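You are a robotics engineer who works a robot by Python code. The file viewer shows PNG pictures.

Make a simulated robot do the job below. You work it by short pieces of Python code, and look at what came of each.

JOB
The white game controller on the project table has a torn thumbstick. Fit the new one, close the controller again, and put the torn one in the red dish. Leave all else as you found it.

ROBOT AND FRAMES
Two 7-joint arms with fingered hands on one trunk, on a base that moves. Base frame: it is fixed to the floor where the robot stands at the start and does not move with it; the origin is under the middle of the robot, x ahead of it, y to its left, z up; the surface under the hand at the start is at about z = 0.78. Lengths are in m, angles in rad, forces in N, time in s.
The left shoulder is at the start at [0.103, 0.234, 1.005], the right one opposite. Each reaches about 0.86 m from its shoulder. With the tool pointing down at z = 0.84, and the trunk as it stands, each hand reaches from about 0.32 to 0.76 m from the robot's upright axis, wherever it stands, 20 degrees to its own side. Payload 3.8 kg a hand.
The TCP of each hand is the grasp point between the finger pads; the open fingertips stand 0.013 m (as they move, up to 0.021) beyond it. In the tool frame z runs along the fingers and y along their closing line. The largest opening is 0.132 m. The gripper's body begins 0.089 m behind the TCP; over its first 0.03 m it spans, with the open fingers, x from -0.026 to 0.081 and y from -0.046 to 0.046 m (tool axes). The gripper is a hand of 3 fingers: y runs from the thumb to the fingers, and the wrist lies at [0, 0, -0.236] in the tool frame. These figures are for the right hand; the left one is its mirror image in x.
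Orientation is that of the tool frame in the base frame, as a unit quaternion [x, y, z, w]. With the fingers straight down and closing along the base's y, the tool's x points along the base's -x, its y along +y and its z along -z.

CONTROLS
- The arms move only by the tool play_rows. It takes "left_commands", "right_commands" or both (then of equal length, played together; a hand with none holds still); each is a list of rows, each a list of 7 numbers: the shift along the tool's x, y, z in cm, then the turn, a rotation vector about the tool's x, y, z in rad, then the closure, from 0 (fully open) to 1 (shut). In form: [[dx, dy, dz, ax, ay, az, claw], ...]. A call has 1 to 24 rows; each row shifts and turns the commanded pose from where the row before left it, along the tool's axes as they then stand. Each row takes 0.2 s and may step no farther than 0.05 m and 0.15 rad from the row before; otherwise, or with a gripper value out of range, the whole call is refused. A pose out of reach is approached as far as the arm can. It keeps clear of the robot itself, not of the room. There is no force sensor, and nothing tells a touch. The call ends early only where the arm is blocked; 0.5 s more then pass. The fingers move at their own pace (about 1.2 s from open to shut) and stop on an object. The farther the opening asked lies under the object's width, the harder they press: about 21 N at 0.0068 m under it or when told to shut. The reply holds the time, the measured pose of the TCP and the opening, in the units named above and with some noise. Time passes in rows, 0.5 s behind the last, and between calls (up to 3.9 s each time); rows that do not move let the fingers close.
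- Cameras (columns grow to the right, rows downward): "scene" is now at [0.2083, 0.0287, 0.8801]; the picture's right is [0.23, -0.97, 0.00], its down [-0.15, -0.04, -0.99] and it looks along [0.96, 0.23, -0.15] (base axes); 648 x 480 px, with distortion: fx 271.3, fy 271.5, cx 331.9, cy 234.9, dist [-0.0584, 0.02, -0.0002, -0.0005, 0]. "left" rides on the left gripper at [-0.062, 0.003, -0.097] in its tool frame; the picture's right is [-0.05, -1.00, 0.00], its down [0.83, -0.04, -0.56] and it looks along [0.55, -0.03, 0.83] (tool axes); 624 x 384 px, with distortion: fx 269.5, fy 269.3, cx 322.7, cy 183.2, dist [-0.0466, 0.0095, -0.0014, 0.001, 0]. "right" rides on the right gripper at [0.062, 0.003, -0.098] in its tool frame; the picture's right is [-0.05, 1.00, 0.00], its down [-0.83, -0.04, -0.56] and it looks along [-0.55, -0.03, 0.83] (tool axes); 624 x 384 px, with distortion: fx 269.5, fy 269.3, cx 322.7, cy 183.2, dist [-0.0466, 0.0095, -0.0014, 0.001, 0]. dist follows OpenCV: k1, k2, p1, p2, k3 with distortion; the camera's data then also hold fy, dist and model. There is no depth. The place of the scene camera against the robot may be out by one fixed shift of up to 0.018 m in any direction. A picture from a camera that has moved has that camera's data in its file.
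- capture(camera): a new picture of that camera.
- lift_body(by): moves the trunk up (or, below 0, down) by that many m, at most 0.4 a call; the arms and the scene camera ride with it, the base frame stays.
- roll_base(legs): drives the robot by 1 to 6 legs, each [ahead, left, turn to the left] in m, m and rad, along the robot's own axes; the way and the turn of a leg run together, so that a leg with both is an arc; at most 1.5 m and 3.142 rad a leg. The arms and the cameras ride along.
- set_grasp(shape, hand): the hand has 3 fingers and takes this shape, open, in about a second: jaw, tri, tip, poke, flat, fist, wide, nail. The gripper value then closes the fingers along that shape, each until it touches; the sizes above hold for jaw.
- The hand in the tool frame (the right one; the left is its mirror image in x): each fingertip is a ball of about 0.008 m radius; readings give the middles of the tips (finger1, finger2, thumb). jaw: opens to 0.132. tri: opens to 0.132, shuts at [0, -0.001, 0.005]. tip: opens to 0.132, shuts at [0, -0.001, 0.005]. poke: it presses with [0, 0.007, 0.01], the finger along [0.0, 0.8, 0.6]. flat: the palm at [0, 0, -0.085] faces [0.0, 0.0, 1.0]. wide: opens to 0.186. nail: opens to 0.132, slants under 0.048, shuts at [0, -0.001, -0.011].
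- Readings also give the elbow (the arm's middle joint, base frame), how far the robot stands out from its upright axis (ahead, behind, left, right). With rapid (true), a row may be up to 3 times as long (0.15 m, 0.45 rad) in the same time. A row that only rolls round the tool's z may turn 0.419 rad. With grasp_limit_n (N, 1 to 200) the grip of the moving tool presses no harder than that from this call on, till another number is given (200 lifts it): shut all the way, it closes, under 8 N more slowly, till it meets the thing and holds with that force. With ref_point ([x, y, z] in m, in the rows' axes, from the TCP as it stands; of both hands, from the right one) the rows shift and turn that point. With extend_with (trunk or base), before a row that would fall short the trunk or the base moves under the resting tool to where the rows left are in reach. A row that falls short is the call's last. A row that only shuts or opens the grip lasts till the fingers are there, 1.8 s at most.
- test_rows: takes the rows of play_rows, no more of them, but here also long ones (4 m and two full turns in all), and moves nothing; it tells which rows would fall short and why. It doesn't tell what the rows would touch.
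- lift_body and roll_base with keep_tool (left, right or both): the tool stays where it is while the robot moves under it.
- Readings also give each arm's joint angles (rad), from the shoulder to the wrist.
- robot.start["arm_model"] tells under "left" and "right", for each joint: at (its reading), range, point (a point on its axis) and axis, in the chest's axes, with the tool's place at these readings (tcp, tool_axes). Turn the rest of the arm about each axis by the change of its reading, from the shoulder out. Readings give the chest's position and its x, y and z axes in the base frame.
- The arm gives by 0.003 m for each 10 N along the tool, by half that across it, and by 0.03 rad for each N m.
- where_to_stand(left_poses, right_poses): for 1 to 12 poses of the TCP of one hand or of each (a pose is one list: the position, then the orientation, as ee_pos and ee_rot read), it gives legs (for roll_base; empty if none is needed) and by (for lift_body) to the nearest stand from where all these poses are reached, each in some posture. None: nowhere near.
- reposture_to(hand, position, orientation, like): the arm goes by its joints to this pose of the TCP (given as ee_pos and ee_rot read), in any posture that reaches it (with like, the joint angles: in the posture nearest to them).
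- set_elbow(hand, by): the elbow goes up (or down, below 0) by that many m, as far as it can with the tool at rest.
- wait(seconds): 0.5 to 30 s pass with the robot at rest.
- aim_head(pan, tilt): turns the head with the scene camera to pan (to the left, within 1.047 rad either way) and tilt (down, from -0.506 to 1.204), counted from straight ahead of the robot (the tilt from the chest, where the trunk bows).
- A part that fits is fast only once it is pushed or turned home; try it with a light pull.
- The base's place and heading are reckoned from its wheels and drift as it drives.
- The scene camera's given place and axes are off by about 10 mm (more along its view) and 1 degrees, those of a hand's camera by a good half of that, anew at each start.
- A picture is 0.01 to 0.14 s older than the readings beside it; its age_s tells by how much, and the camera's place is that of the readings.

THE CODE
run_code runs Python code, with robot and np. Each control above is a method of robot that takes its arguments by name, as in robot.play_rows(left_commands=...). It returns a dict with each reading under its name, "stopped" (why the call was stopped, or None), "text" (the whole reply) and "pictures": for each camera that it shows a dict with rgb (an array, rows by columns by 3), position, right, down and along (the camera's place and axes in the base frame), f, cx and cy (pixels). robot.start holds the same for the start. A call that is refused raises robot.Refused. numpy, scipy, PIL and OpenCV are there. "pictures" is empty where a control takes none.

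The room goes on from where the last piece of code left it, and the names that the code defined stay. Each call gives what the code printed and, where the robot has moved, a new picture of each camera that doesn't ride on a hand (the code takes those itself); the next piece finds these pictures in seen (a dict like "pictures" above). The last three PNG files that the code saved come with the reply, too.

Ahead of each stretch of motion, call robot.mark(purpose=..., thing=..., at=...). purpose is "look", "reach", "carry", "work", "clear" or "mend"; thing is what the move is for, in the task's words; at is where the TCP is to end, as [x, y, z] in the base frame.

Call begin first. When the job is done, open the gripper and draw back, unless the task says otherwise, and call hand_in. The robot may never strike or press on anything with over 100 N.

Request:
begin()

```text
The code runs in /workdir/runs/start0.
time: 0.0
left_ee_pos: [0.4105, 0.158, 0.9595]
left_ee_rot: [-0.001, 1.0, 0.0, 0.0]
left_opening: 0.132
left_shape: jaw
left_fingertips: [[-0.0123, 0.0741, 0.005], [0.0114, 0.0739, 0.0048], [0.0002, -0.0747, 0.0034]]
left_joint angles: [2.044, 1.161, -0.738, 2.063, -1.162, 2.011, -0.077]
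left_elbow: [0.3633, 0.4202, 1.0578]
right_ee_pos: [0.4389, -0.166, 0.9562]
right_ee_rot: [0.0, 1.0, 0.001, 0.0]
right_opening: 0.1322
right_shape: jaw
right_fingertips: [[0.0125, 0.0739, 0.0044], [-0.0121, 0.0744, 0.0056], [-0.0003, -0.0746, 0.0036]]
right_joint angles: [2.039, 1.169, -0.775, 1.974, 1.916, -2.011, -0.19]
right_elbow: [0.3648, -0.4231, 1.057]
trunk travel left (down, up): [-0.3, 0.182]
robot x, y, heading: [0.0028, 0.0011, -0.002]
stands out: [0.497, 0.289, 0.493, 0.494]
chest position: [0.0543, 0.0003, 1.0012]
chest axes: [[0.8433, 0.0, -0.5375], [0.0, 1.0, 0.0], [0.5375, 0.0, 0.8433]]
head pan, tilt: [0.23, 0.155]
at 0 s; pictures: scene
```

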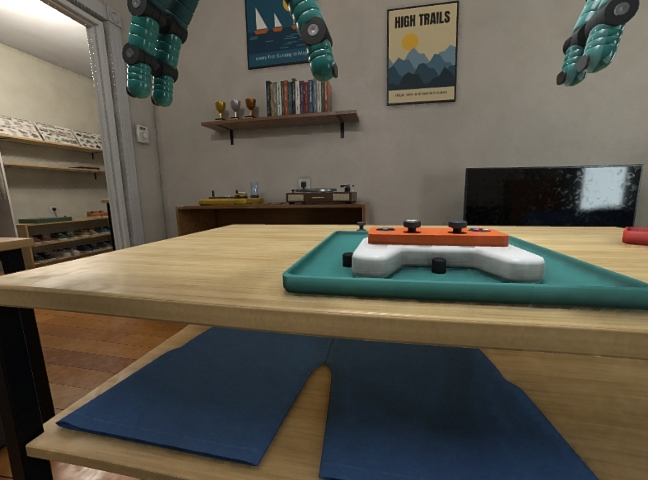

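```python
from PIL import Image
import json
def save(p,name,scale=2,crop=None):
    im=Image.fromarray(np.asarray(p['rgb']).astype(np.uint8))
    if crop: im=im.crop(crop)
    im=im.resize((int(im.width*scale),int(im.height*scale)),Image.LANCZOS)
    im.save(name)
print({k:(v if k not in('pictures','arm_model','text') else '...') for k,v in robot.start.items()})
print(robot.start['arm_model'])
P={}
for c in ['left','right','scene']:
    r=robot.capture(camera=c)
    p=r['pictures'][c]; P[c]=p
    print(c,{k:v for k,v in p.items() if k!='rgb'})
    save(p,c+'.png')
```

```text
{'stopped': None, 'text': '...', 'time': 0.0, 'left_ee_pos': [0.4105, 0.158, 0.9595], 'left_ee_rot': [-0.001, 1.0, 0.0, 0.0], 'left_opening': 0.132, 'left_shape': 'jaw', 'left_fingertips': [[-0.0123, 0.0741, 0.005], [0.0114, 0.0739, 0.0048], [0.0002, -0.0747, 0.0034]], 'left_joint angles': [2.044, 1.161, -0.738, 2.063, -1.162, 2.011, -0.077], 'left_elbow': [0.3633, 0.4202, 1.0578], 'right_ee_pos': [0.4389, -0.166, 0.9562], 'right_ee_rot': [0.0, 1.0, 0.001, 0.0], 'right_opening': 0.1322, 'right_shape': 'jaw', 'right_fingertips': [[0.0125, 0.0739, 0.0044], [-0.0121, 0.0744, 0.0056], [-0.0003, -0.0746, 0.0036]], 'right_joint angles': [2.039, 1.169, -0.775, 1.974, 1.916, -2.011, -0.19], 'right_elbow': [0.3648, -0.4231, 1.057], 'trunk travel left (down, up)': [-0.3, 0.182], 'robot x, y, heading': [0.0028, 0.0011, -0.002], 'stands out': [0.497, 0.289, 0.493, 0.494], 'chest position': [0.0543, 0.0003, 1.0012], 'chest axes': [[0.8433, 0.0, -0.5375], [0.0, 1.0, 0.0], [0.5375, 0.0, 0.8433]], 'head pan, tilt': [0.23, 0.155], 'pictures': '...', 'arm_model': '...'}
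{'left': {'at': [2.04326, 1.16134, -0.7388, 2.06298, -1.16204, 2.00992, -0.07697], 'range': [[-1.15192, 2.96706], [-0.40143, 2.56563], [-2.56563, 2.56563], [0.03491, 2.51327], [-2.86234, 2.86234], [-2.00713, 2.00713], [-3.00197, 3.00197]], 'point': [[0.02, 0.1739, 0.0], [0.0382, 0.2341, 0.0284], [0.0943, 0.2958, 0.0774], [0.2287, 0.4194, 0.2133], [0.2293, 0.3406, 0.2743], [0.195, 0.1579, 0.3545], [0.2245, 0.1579, 0.3081]], 'axis': [[0.0, -0.9553, -0.2955], [-0.4551, -0.2631, 0.8507], [-0.58, -0.6373, -0.5074], [0.806, -0.3583, -0.4712], [0.1696, 0.9024, -0.3961], [0.8408, 0.0771, 0.5358], [-0.5374, 0.0, 0.8433]], 'slides': [False, False, False, False, False, False, False], 'tcp': [0.322, 0.1579, 0.1552], 'tool_axes': [[-0.8433, -0.0002, -0.5374], [-0.0001, 1.0, -0.0001], [0.5374, 0.0, -0.8433]]}, 'right': {'at': [2.03785, 1.16867, -0.77528, 1.97467, 1.91585, -2.0101, -0.19111], 'range': [[-1.15192, 2.96706], [-0.40143, 2.56563], [-2.56563, 2.56563], [0.03491, 2.51327], [-2.86234, 2.86234], [-2.00713, 2.00713], [-3.00197, 3.00197]], 'point': [[0.02, -0.1739, 0.0], [0.0382, -0.2342, 0.0283], [0.094, -0.2964, 0.077], [0.2287, -0.4212, 0.2114], [0.2383, -0.346, 0.2763], [0.2214, -0.1662, 0.3675], [0.2509, -0.1662, 0.3212]], 'axis': [[0.0, -0.9553, 0.2955], [0.4503, -0.2639, -0.853], [0.5767, -0.6434, 0.5034], [-0.802, -0.3285, 0.4988], [-0.0836, 0.8886, 0.4509], [0.8279, -0.19, 0.5278], [0.5376, -0.0001, -0.8432]], 'slides': [False, False, False, False, False, False, False], 'tcp': [0.3484, -0.1662, 0.1682], 'tool_axes': [[-0.8432, 0.0001, -0.5376], [0.0001, 1.0, 0.0], [0.5376, -0.0001, -0.8432]]}}
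left {'position': array([0.4717, 0.1596, 1.0576]), 'right': array([ 5.250e-02, -9.986e-01, -6.000e-04]), 'down': array([-0.8298, -0.0439,  0.5563]), 'along': array([-0.5555, -0.0287, -0.831 ]), 'f': 269.5, 'cx': 322.7, 'cy': 183.2, 'fy': 269.3, 'dist': array([-0.0466,  0.0095, -0.0014,  0.001 ,  0.    ]), 'model': 'radial', 'age_s': 0.116}
right {'position': array([ 0.3761, -0.1632,  1.0523]), 'right': array([0.0519, 0.9986, 0.0015]), 'down': array([ 0.8295, -0.044 ,  0.5568]), 'along': array([ 0.5562, -0.0276, -0.8306]), 'f': 269.5, 'cx': 322.7, 'cy': 183.2, 'fy': 269.3, 'dist': array([-0.0466,  0.0095, -0.0014,  0.001 ,  0.    ]), 'model': 'radial', 'age_s': 0.102}
scene {'position': array([0.2083, 0.0287, 0.8801]), 'right': array([ 0.2286, -0.9735,  0.    ]), 'down': array([-0.15  , -0.0352, -0.9881]), 'along': array([ 0.9619,  0.2259, -0.1541]), 'f': 271.3, 'cx': 331.9, 'cy': 234.9, 'fy': 271.5, 'dist': array([-0.0584,  0.02  , -0.0002, -0.0005,  0.    ]), 'model': 'radial', 'age_s': 0.095}
at 0 s; pictures: left.png, right.png, scene.png
```

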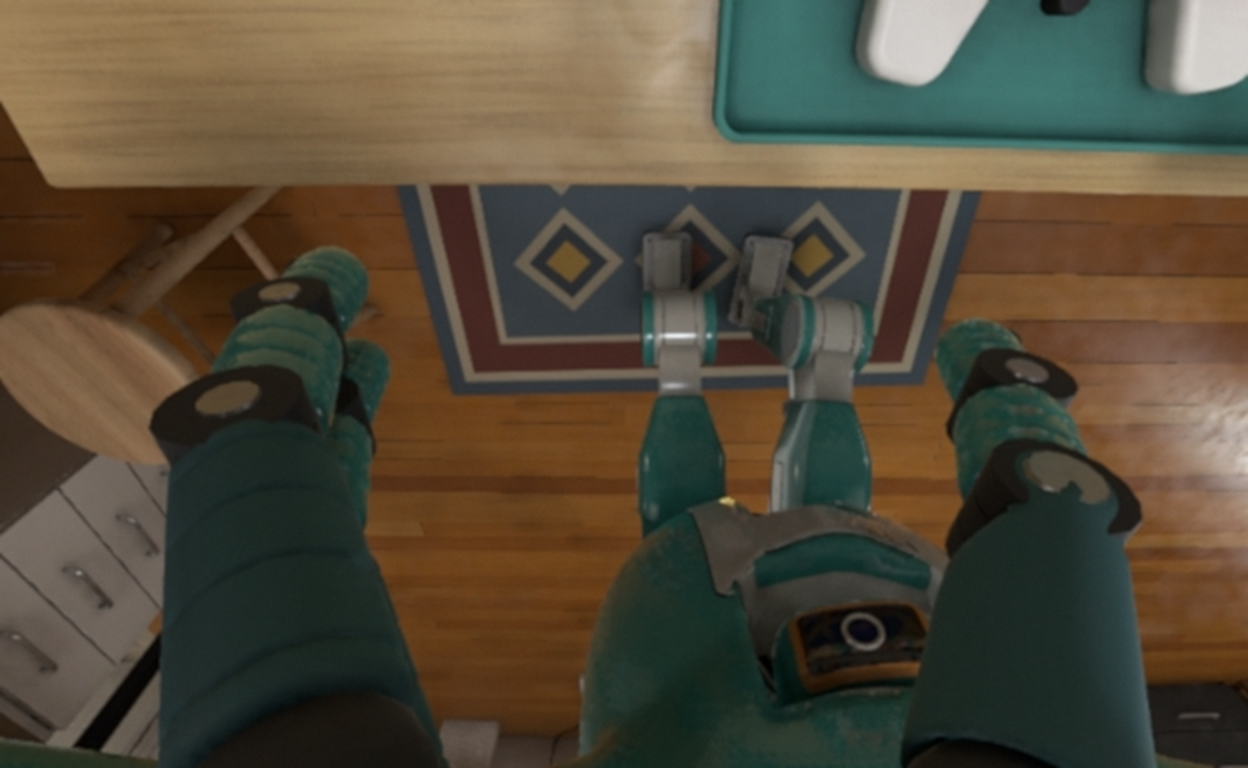

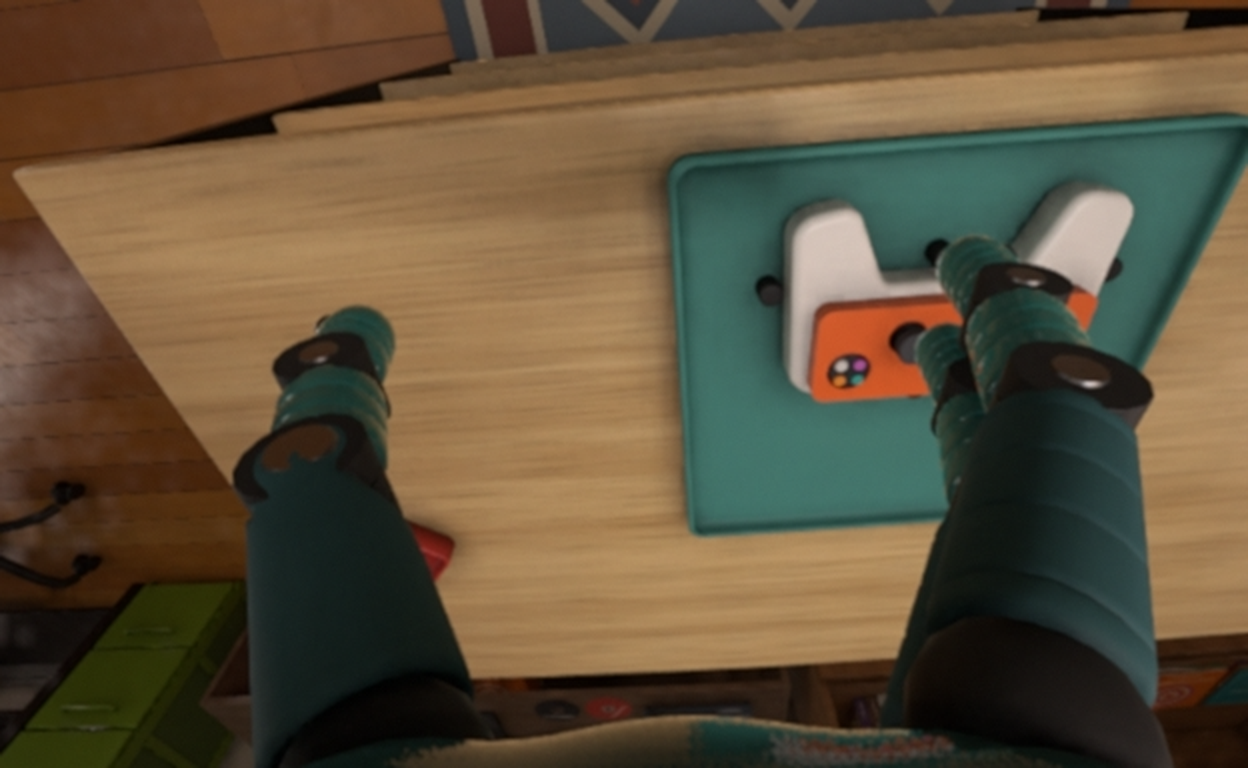

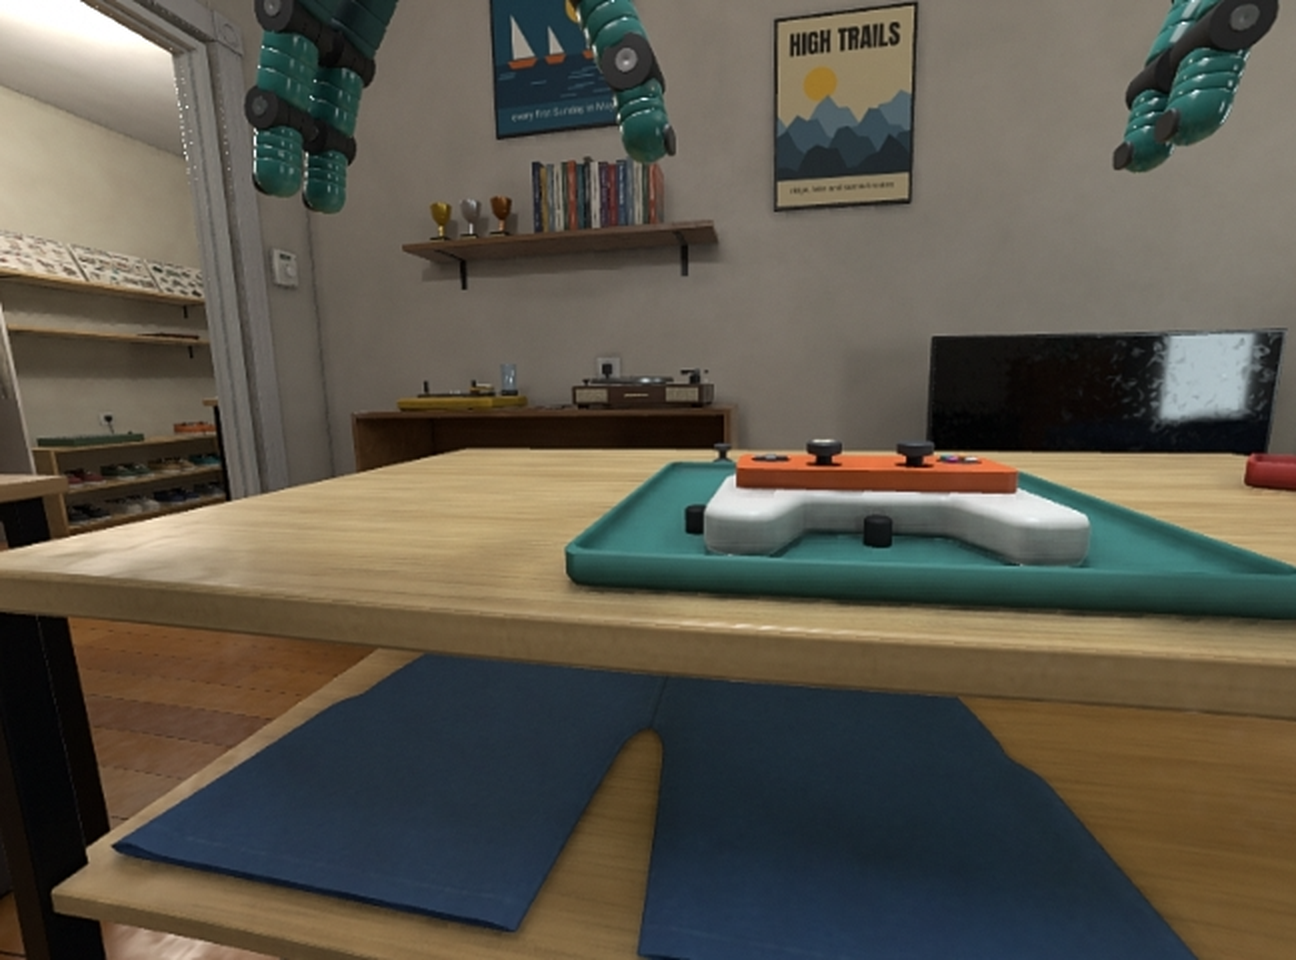

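```python
save(P['scene'],'a.png',6,(330,200,560,300))
save(P['right'],'b.png',5,(360,70,600,230))
```

```text
at 0 s; pictures: a.png, b.png
```

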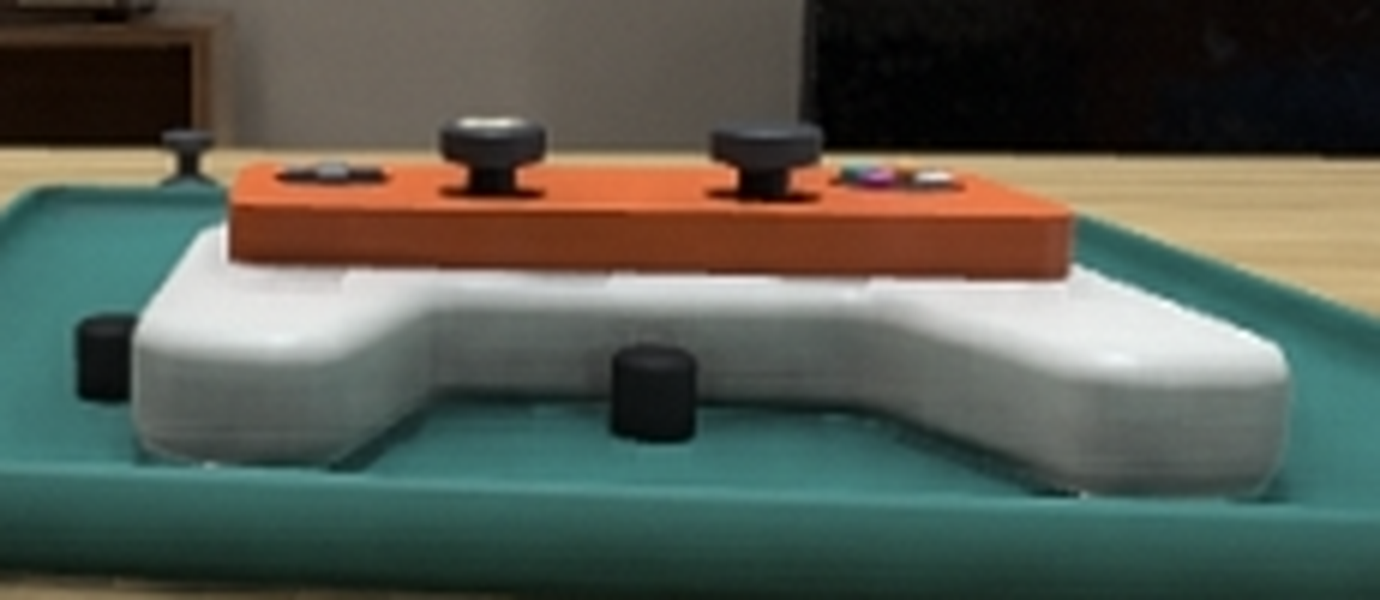

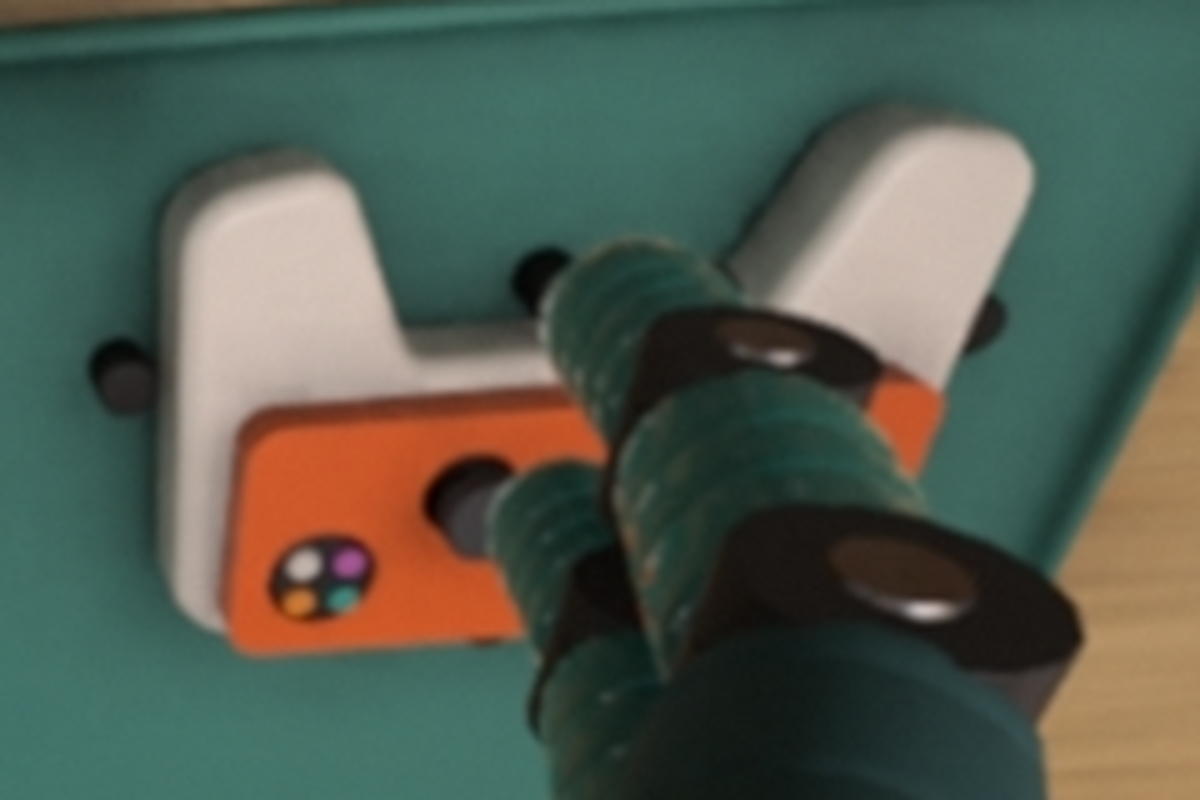

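```python
import cv2
from scipy.spatial.transform import Rotation as Rot
def K(p): return np.array([[p['f'],0,p['cx']],[0,p.get('fy',p['f']),p['cy']],[0,0,1.]])
def Rc(p): return np.array([p['right'],p['down'],p['along']]).T
def ray(p,u,v):
    x=cv2.undistortPointsIter(np.array([[[u,v]]],float),K(p),np.array(p['dist'],float),None,None,(3,50,1e-9))[0,0]
    d=Rc(p)@np.array([x[0],x[1],1]); return np.array(p['position']),d/np.linalg.norm(d)
def onz(p,u,v,z):
    o,d=ray(p,u,v); return o+d*(z-o[2])/d[2]
def proj(p,X):
    X=np.atleast_2d(X).astype(float); Y=(X-np.array(p['position']))@Rc(p)
    uv,_=cv2.projectPoints(Y,np.zeros(3),np.zeros(3),K(p),np.array(p['dist'],float)); return uv[:,0]
def tri(*obs):
    A=np.zeros((3,3));b=np.zeros(3);rs=[]
    for p,u,v in obs:
        o,d=ray(p,u,v);M=np.eye(3)-np.outer(d,d);A+=M;b+=M@o;rs.append((M,o))
    X=np.linalg.solve(A,b); return X,[np.linalg.norm(M@(X-o)) for M,o in rs]
np.set_printoptions(precision=4,suppress=True,linewidth=160)
S=P['scene'];R0=P['right'];L0=P['left']
def sc(x,y): return (S,330+x/6-.5,200+y/6-.5)
def rr(x,y): return (R0,360+x/5-.5,70+y/5-.5)
print('right cap',tri(sc(768,128),rr(482,522)))
print('plate near right top',tri(sc(1068,212),rr(245,432)))
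print('peg',tri(sc(655,352),rr(560,295)))
print('buttons',tri(sc(900,178),rr(322,578)))
for z in (.78,):
  print('tray', [onz(R0,u/2,v/2,z+.01) for u,v in [(675,160),(693,532),(1245,120)]])
  print('trayL',onz(L0,720/2,135/2,z+.01), 'table',onz(L0,50/2,185/2,z),onz(L0,1240/2,192/2,z))
  print('tableR',onz(R0,8,87,z),onz(R0,620,15,z),onz(R0,240,340,z))
  print('dish',onz(R0,225,270,z+.02))
  print('new',onz(*sc(187,182),z))
```

```text
right cap (array([ 0.5139, -0.0417,  0.8471]), [np.float64(0.006645199882159134), np.float64(0.0066451998821591)])
plate near right top (array([ 0.4983, -0.0858,  0.837 ]), [np.float64(0.0057465317945281195), np.float64(0.005746531794528005)])
peg (array([ 0.4843, -0.0197,  0.8129]), [np.float64(0.005886020390875028), np.float64(0.005886020390875092)])
buttons (array([ 0.5303, -0.0676,  0.8381]), [np.float64(0.0049169067340394685), np.float64(0.004916906734039438)])
tray [array([ 0.4362, -0.1521,  0.79  ]), array([ 0.7018, -0.1443,  0.79  ]), array([0.429 , 0.1139, 0.79  ])]
trayL [0.4245 0.1225 0.79  ] table [0.384  0.4704 0.78  ] [ 0.413  -0.1578  0.78  ]
tableR [ 0.4235 -0.4885  0.78  ] [0.393  0.1009 0.78  ] [ 0.9399 -0.3635  0.78  ]
dish [ 0.6901 -0.322   0.8   ]
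new [0.9381 0.1196 0.78  ]
at 0 s; pictures: none, as the robot has not moved
```

```python
robot.mark(purpose="look",thing="white game controller",at=[0.439,-0.166,1.126])
r=robot.lift_body(by=0.17)
print(r['text'])
r=robot.aim_head(pan=0.0,tilt=0.55)
print(r['text'])
P1={}
for c in ['left','right','scene']:
    p=robot.capture(camera=c)['pictures'][c]; P1[c]=p
    print(c,{k:v for k,v in p.items() if k in('position','right','down','along')})
    save(p,c+'.png')
```

```text
time: 2.6
left_ee_pos: [0.4115, 0.1588, 1.1272]
left_ee_rot: [-0.001, 1.0, 0.0, -0.003]
left_opening: 0.132
left_shape: jaw
left_fingertips: [[-0.0123, 0.0741, 0.005], [0.0114, 0.0739, 0.0048], [0.0002, -0.0747, 0.0034]]
left_joint angles: [1.665, 1.007, -0.801, 1.854, -1.307, 1.993, -0.279]
left_elbow: [0.3115, 0.4086, 1.2361]
right_ee_pos: [0.4404, -0.1656, 1.1244]
right_ee_rot: [0.001, 1.0, 0.001, -0.002]
right_opening: 0.1322
right_shape: jaw
right_fingertips: [[0.0125, 0.0739, 0.0044], [-0.0121, 0.0744, 0.0056], [-0.0003, -0.0746, 0.0036]]
right_joint angles: [1.648, 0.981, -0.798, 1.744, 1.765, -2.011, -0.386]
right_elbow: [0.3143, -0.4011, 1.2278]
trunk travel left (down, up): [-0.47, 0.012]
robot x, y, heading: [0.003, 0.0011, -0.002]
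stands out: [0.498, 0.28, 0.48, 0.477]
chest position: [-0.0046, 0.0004, 1.171]
chest axes: [[0.9821, 0.0, -0.1885], [0.0, 1.0, 0.0001], [0.1885, -0.0001, 0.9821]]
head pan, tilt: [0.23, 0.155]
time: 3.9
left_ee_pos: [0.4108, 0.1583, 1.1285]
left_ee_rot: [-0.001, 1.0, 0.001, 0.0]
left_opening: 0.132
left_shape: jaw
left_fingertips: [[-0.0123, 0.0741, 0.005], [0.0114, 0.0739, 0.0048], [0.0002, -0.0747, 0.0034]]
left_joint angles: [1.667, 1.007, -0.801, 1.852, -1.306, 1.995, -0.279]
left_elbow: [0.3075, 0.4087, 1.2368]
right_ee_pos: [0.4402, -0.1655, 1.1253]
right_ee_rot: [0.0, 1.0, 0.001, 0.0]
right_opening: 0.1322
right_shape: jaw
right_fingertips: [[0.0125, 0.0739, 0.0044], [-0.0121, 0.0744, 0.0056], [-0.0003, -0.0746, 0.0036]]
right_joint angles: [1.649, 0.983, -0.796, 1.749, 1.765, -2.011, -0.384]
right_elbow: [0.3121, -0.4027, 1.2316]
trunk travel left (down, up): [-0.47, 0.012]
robot x, y, heading: [0.0028, 0.0011, -0.002]
stands out: [0.497, 0.28, 0.48, 0.478]
chest position: [-0.0055, -0.0003, 1.1719]
chest axes: [[0.9823, 0.0, -0.1874], [0.0, 1.0, 0.0], [0.1874, 0.0, 0.9823]]
head pan, tilt: [0.0, 0.55]
left {'position': array([0.471 , 0.1603, 1.2257]), 'right': array([ 0.0531, -0.9986, -0.0018]), 'down': array([-0.8299, -0.0452,  0.5562]), 'along': array([-0.5555, -0.028 , -0.8311])}
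right {'position': array([ 0.3774, -0.1638,  1.2224]), 'right': array([0.0526, 0.9986, 0.005 ]), 'down': array([ 0.8306, -0.0466,  0.555 ]), 'along': array([ 0.5544, -0.025 , -0.8318])}
scene {'position': array([0.2257, 0.0001, 1.0296]), 'right': array([ 0.0003, -1.    ,  0.    ]), 'down': array([-0.523 , -0.0001, -0.8524]), 'along': array([ 0.8524,  0.0002, -0.523 ])}
at 4 s; pictures: scene, left.png, right.png, scene.png
```

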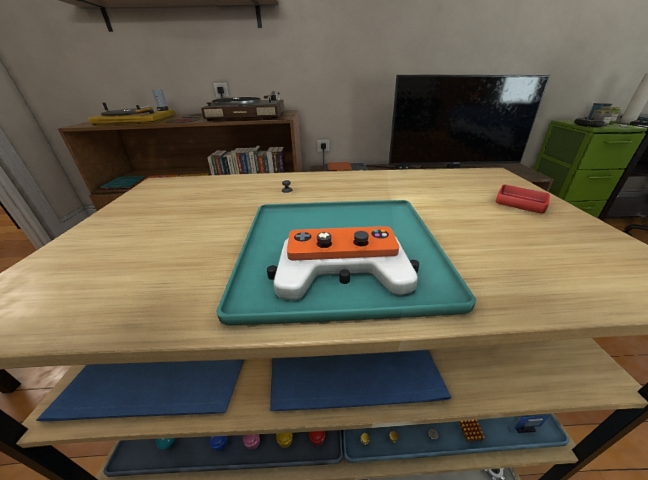

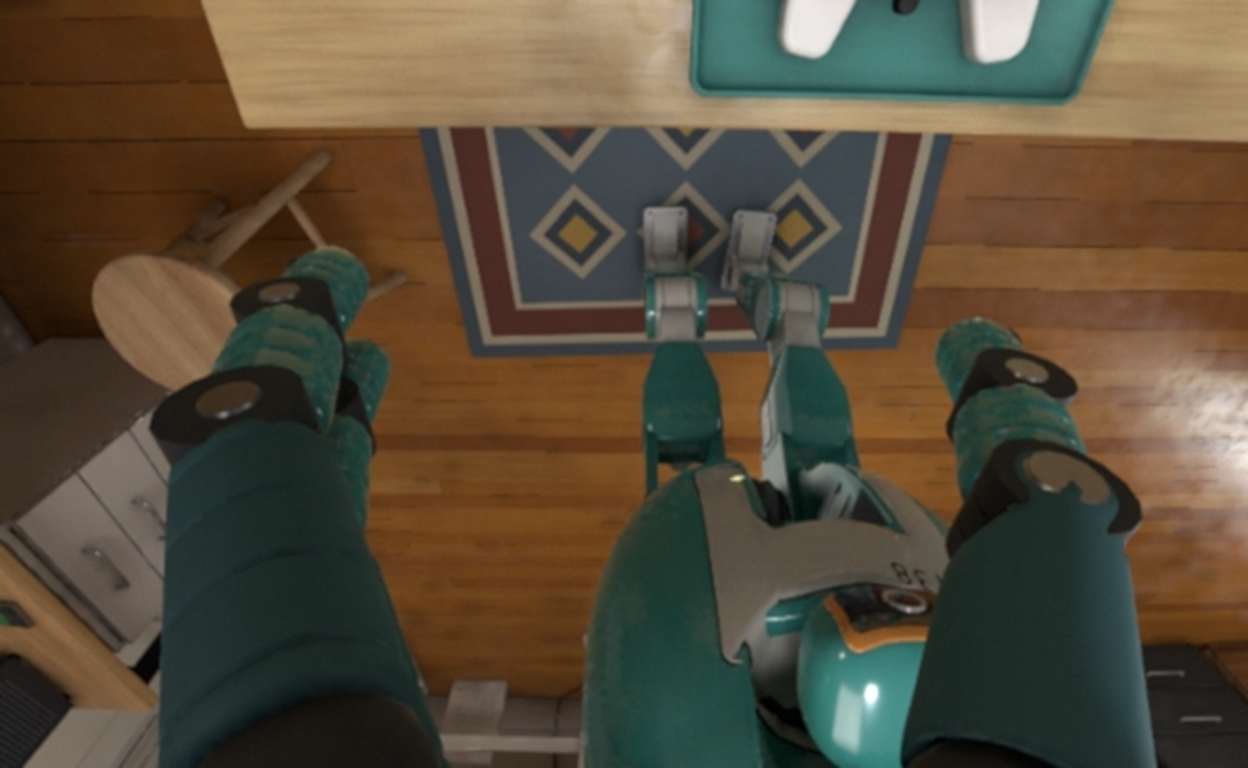

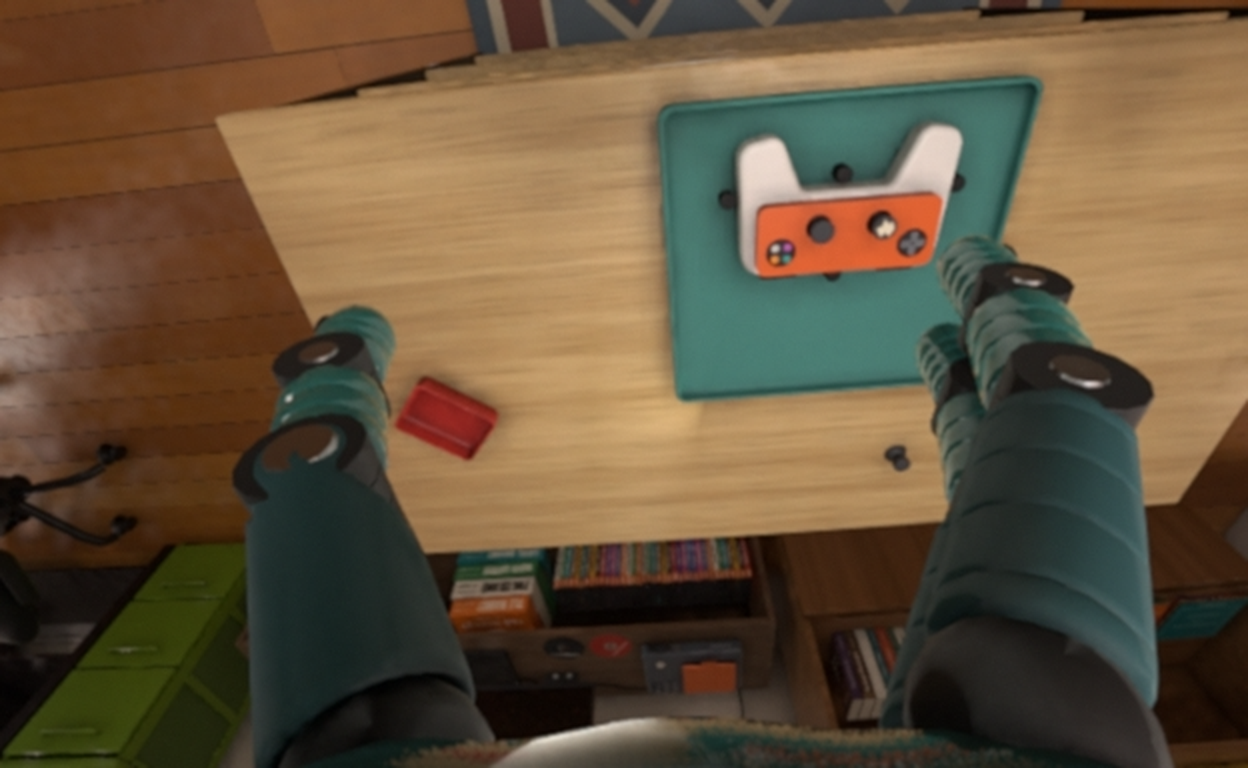

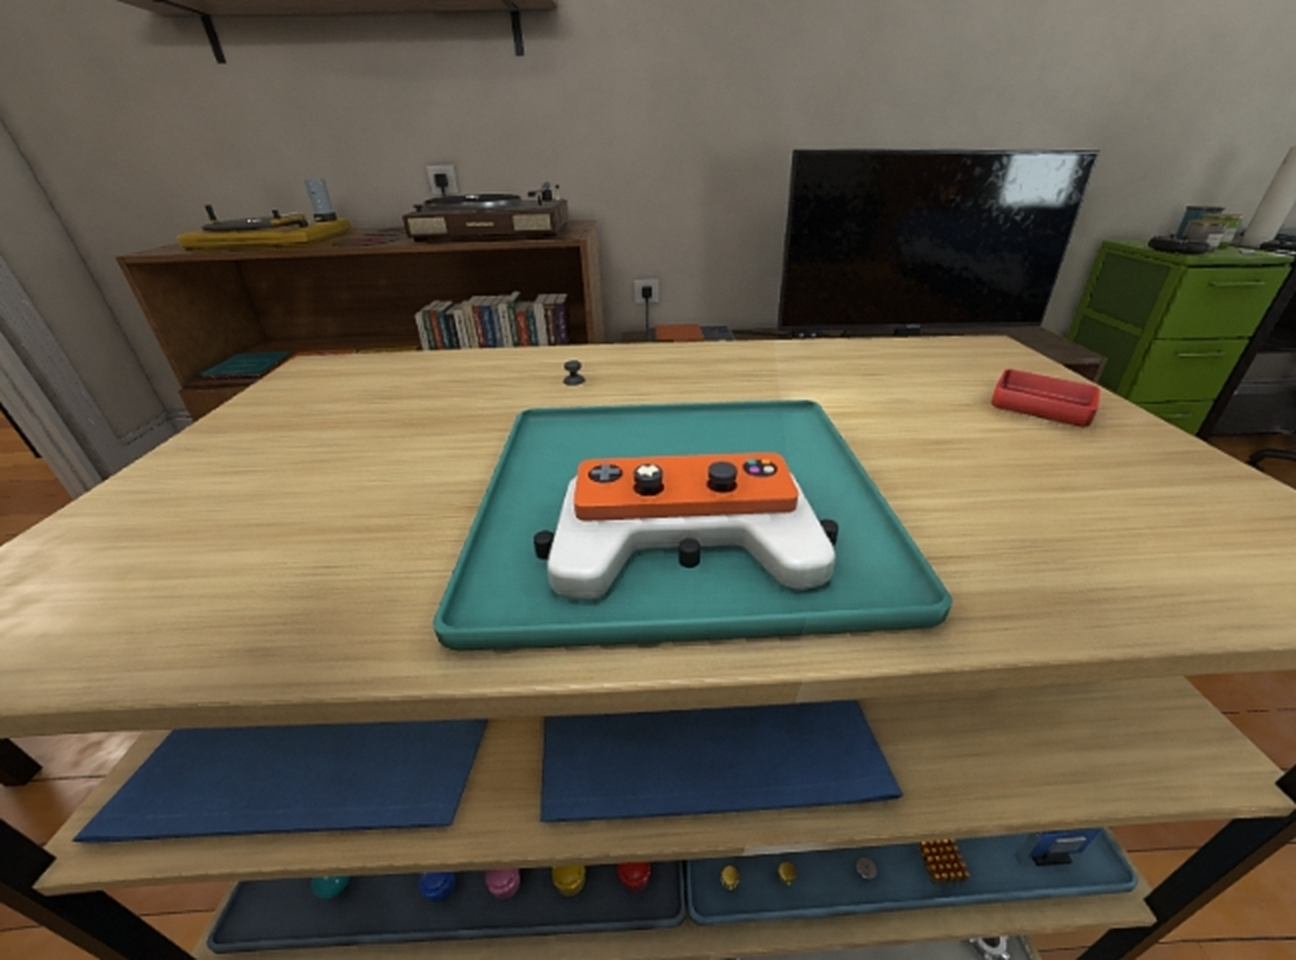

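```python
def cap(c,n=6):
    ps=[robot.capture(camera=c)['pictures'][c] for i in range(n)]
    p=dict(ps[-1]); p['rgb']=np.mean([q['rgb'].astype(float) for q in ps],0)
    for k in('position','right','down','along'): p[k]=np.mean([q[k] for q in ps],0)
    U,_,Vt=np.linalg.svd(Rc(p));M=U@Vt;p['right'],p['down'],p['along']=M.T
    return p
from PIL import ImageDraw
def zoom(p,name,box,s,pts=None,gamma=1.0,grid=10):
    a=np.asarray(p['rgb']).astype(float)
    a=255*(a/255)**gamma
    im=Image.fromarray(a.clip(0,255).astype(np.uint8)).crop(box)
    im=im.resize((im.width*s,im.height*s),Image.BICUBIC);d=ImageDraw.Draw(im)
    if grid:
        for u in range((box[0]//grid+1)*grid,box[2],grid):
            x=(u-box[0]+.5)*s;d.line([(x,0),(x,8)],fill='yellow');d.text((x+2,8),str(u),fill='yellow')
        for v in range((box[1]//grid+1)*grid,box[3],grid):
            y=(v-box[1]+.5)*s;d.line([(0,y),(8,y)],fill='yellow');d.text((10,y-5),str(v),fill='yellow')
    if pts is not None:
        for u,v in pts:
            x=(u-box[0]+.5)*s;y=(v-box[1]+.5)*s;d.ellipse([x-1.5,y-1.5,x+1.5,y+1.5],fill=(0,255,255))
    im.save(name)
S1=cap('scene');R1=cap('right');L1=cap('left')
zoom(S1,'a.png',(260,210,430,310),8)
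zoom(R1,'b.png',(350,50,500,150),9)
zoom(S1,'c.png',(266,170,306,200),24,gamma=.6)
```

```text
at 4 s; pictures: a.png, b.png, c.png
```

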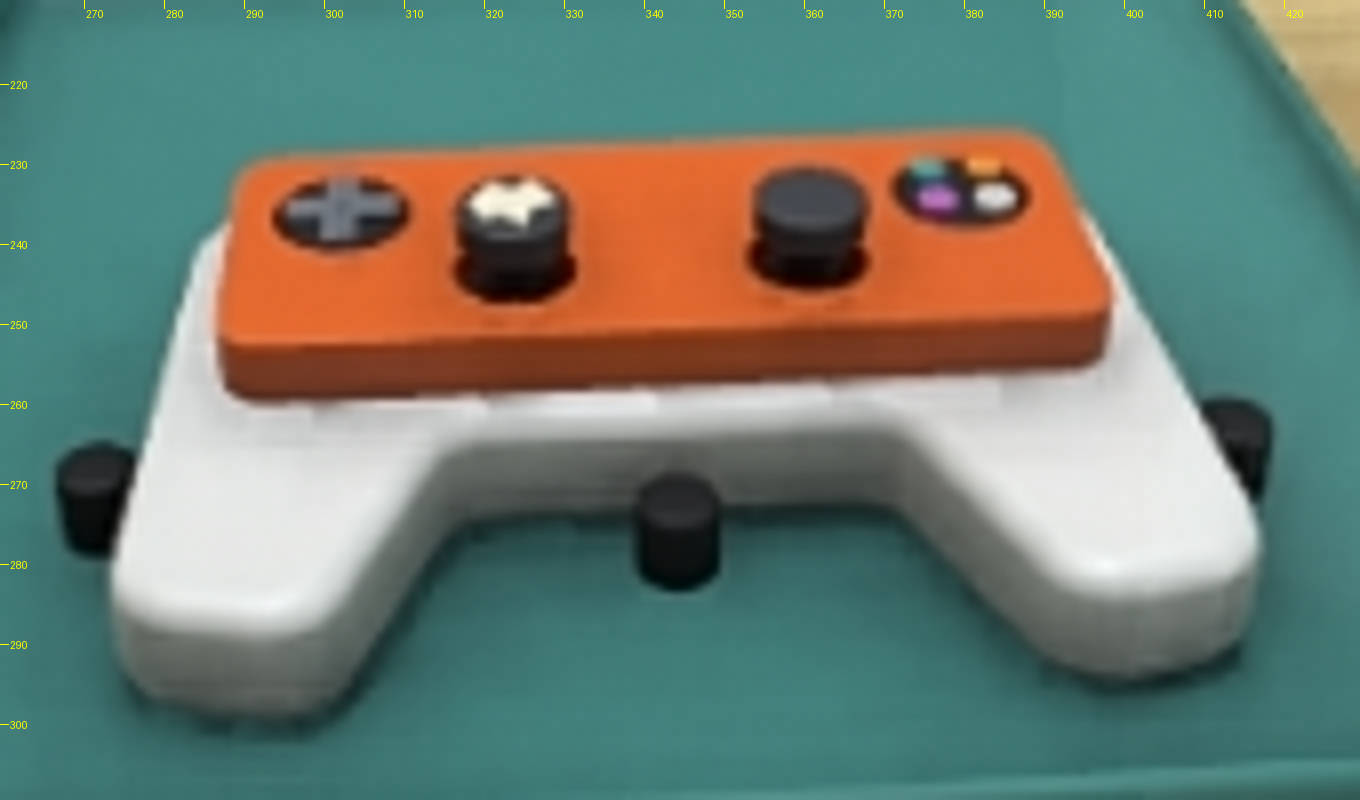

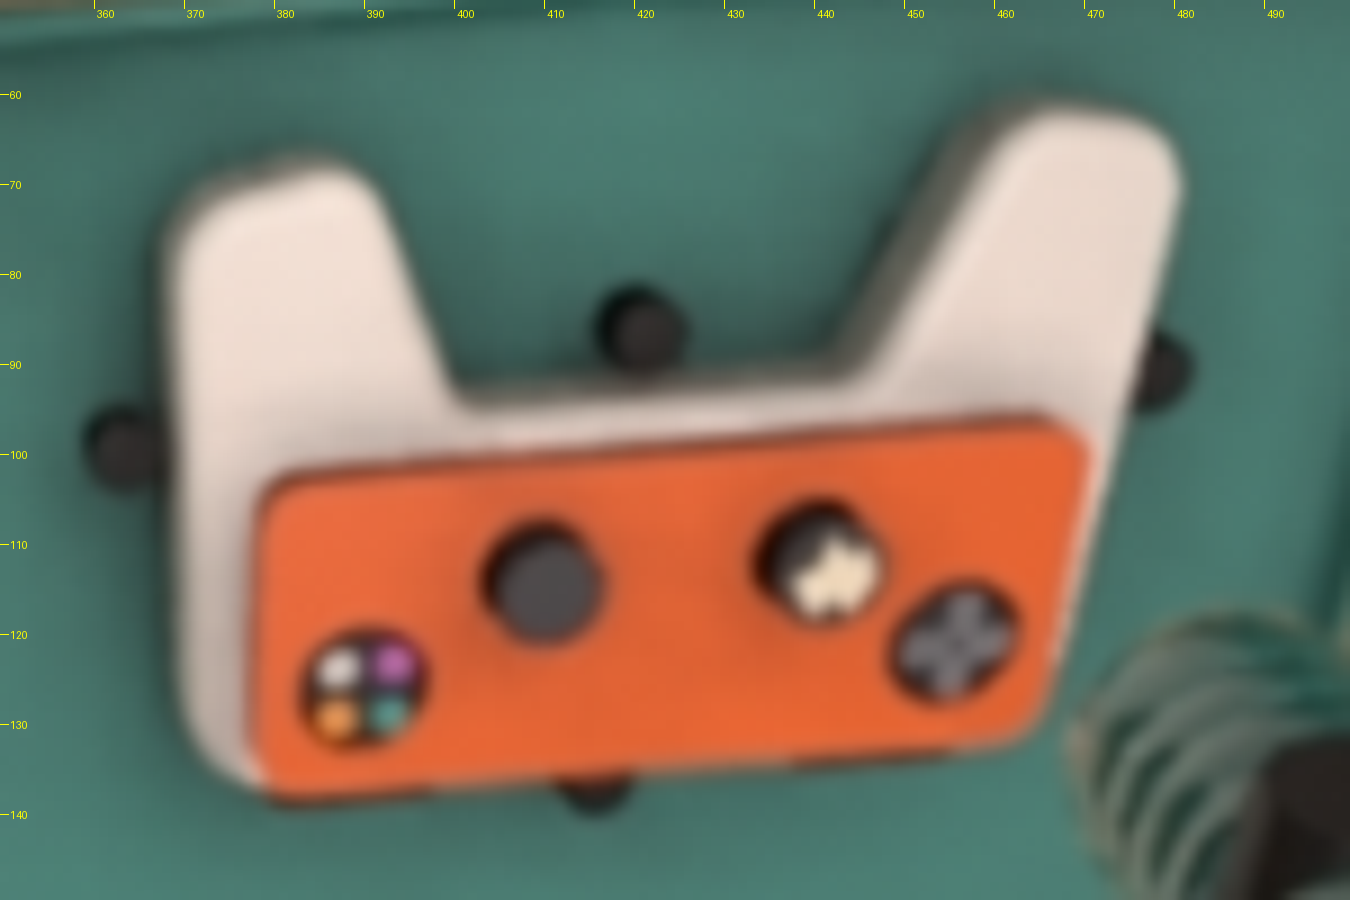

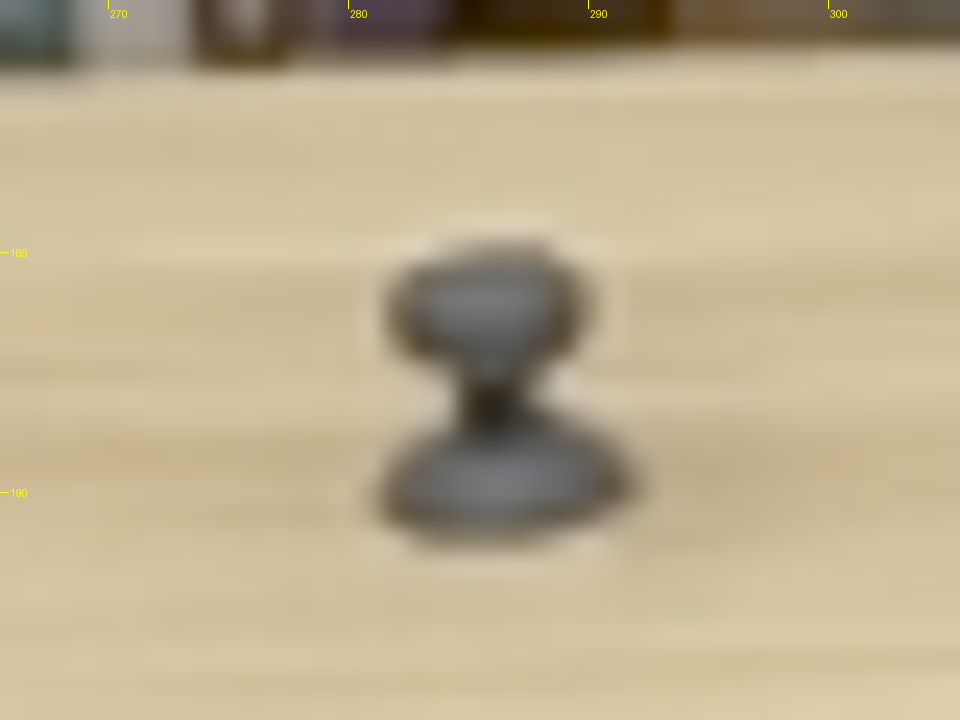

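```python
zoom(S,'a.png',(340,205,520,260),8)
zoom(S,'b.png',(110,30,360,120),5,pts=None)
def tool(r,h):
    return np.array(r[h+'_ee_pos']),Rot.from_quat(r[h+'_ee_rot']).as_matrix()
st=robot.start
pts=[]
for h in('left','right'):
    t,M=tool(st,h); pts+=list(proj(S,np.array(st[h+'_fingertips'])@M.T+t))
print(np.array(pts))
zoom(S,'b.png',(110,0,648,120),3,pts=pts,grid=20)
zoom(R1,'c.png',(420,200,480,250),16,gamma=.7)
```

```text
[[ 168.3805  111.0427]
 [ 145.7993  102.7354]
 [ 322.3557   87.8253]
 [ 585.3777   84.0615]
 [ 561.8036   98.8084]
 [1003.2866   28.2575]]
at 4 s; pictures: a.png, b.png, c.png
```

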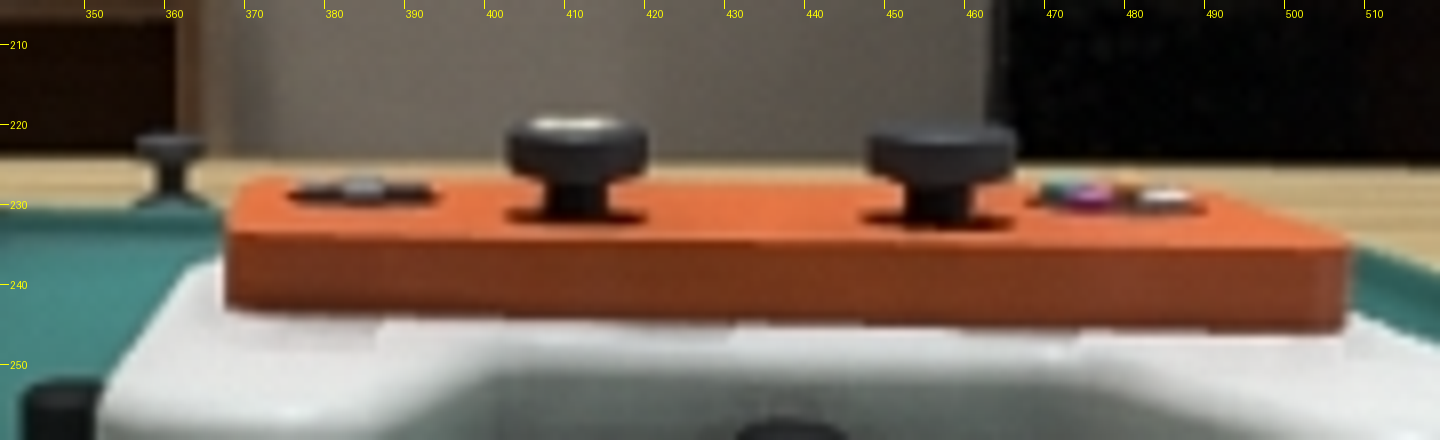

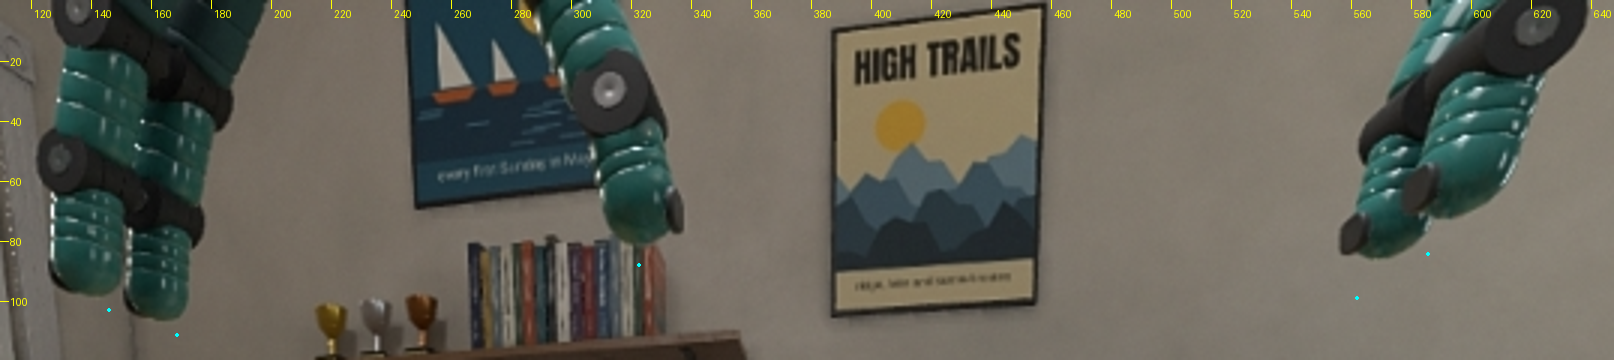

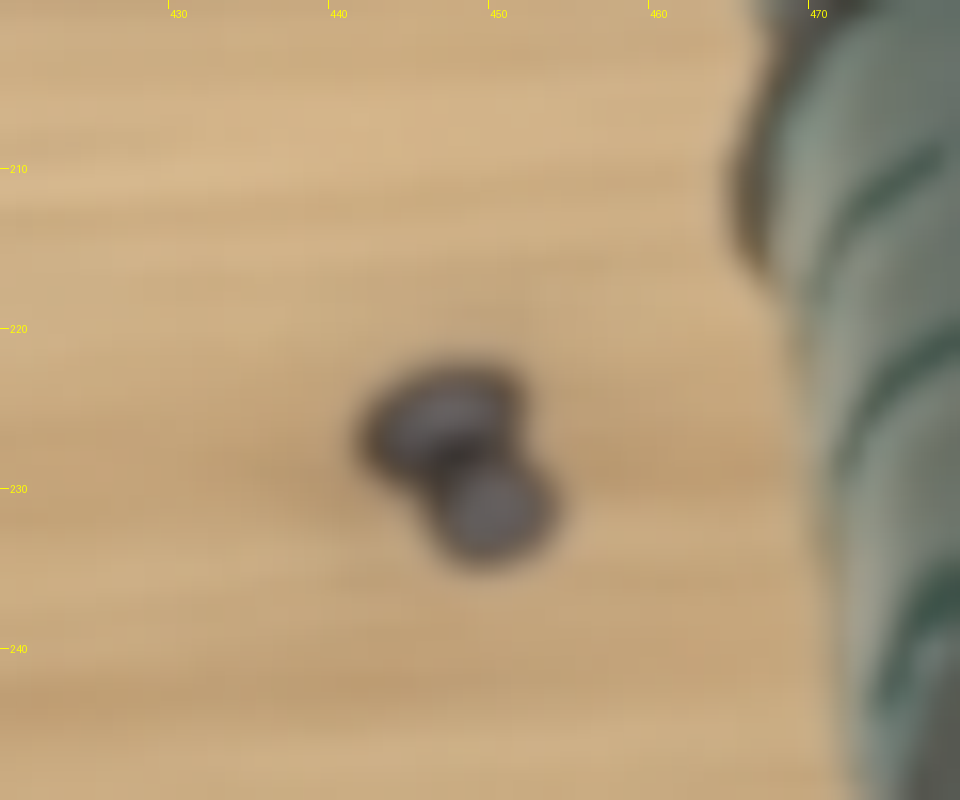

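```python
r=robot.capture(camera='right'); RD1=r
for h,p,n in(('left',L1,'a.png'),('right',R1,'b.png')):
    t,M=tool(r,h); pts=proj(p,np.array(r[h+'_fingertips'])@M.T+t); print(pts)
    zoom(p,n,(120,100,540,230),3,pts=pts,grid=20,gamma=.7)
zoom(L1,'c.png',(330,0,570,70),6)
```

```text
Traceback (most recent call last):
  File "code7", line 4, in <module>
    t,M=tool(r,h); pts=proj(p,np.array(r[h+'_fingertips'])@M.T+t); print(pts)
        ~~~~^^^^^
  File "code6", line 5, in tool
    return np.array(r[h+'_ee_pos']),Rot.from_quat(r[h+'_ee_rot']).as_matrix()
                    ~^^^^^^^^^^^^^
KeyError: 'left_ee_pos'
at 4 s; pictures: none, as the robot has not moved
```

```python
print(r.keys(), r['text'])
RD1={'left_ee_pos':[0.4108,0.1583,1.1285],'left_ee_rot':[-0.001,1.0,0.001,0.0],'right_ee_pos':[0.4402,-0.1655,1.1253],'right_ee_rot':[0.0,1.0,0.001,0.0],'left_fingertips':st['left_fingertips'],'right_fingertips':st['right_fingertips']}
r=RD1
for h,p,n in(('left',L1,'a.png'),('right',R1,'b.png')):
    t,M=tool(r,h); pts=proj(p,np.array(r[h+'_fingertips'])@M.T+t); print(pts)
    print(M.T@(p['position']-t),'\n',(M.T@Rc(p)).T)
    zoom(p,n,(120,100,540,230),3,pts=pts,grid=20,gamma=.7)
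zoom(L1,'c.png',(330,0,570,70),6)
```

```text
dict_keys(['stopped', 'text', 'taken', 'pictures']) taken
[[143.6517 134.5346]
 [159.7898 182.2914]
 [486.4315 177.3411]]
[-0.0602  0.0021 -0.0972] 
 [[-0.0511 -0.9987 -0.0002]
 [ 0.8299 -0.0424 -0.5563]
 [ 0.5555 -0.0286  0.831 ]]
[[500.7611 140.3135]
 [484.288  187.1146]
 [161.8884 183.0437]]
[ 0.0628  0.0019 -0.0971] 
 [[-0.0526  0.9986 -0.003 ]
 [-0.8306 -0.0455 -0.5551]
 [-0.5544 -0.0267  0.8318]]
at 4 s; pictures: a.png, b.png, c.png
```

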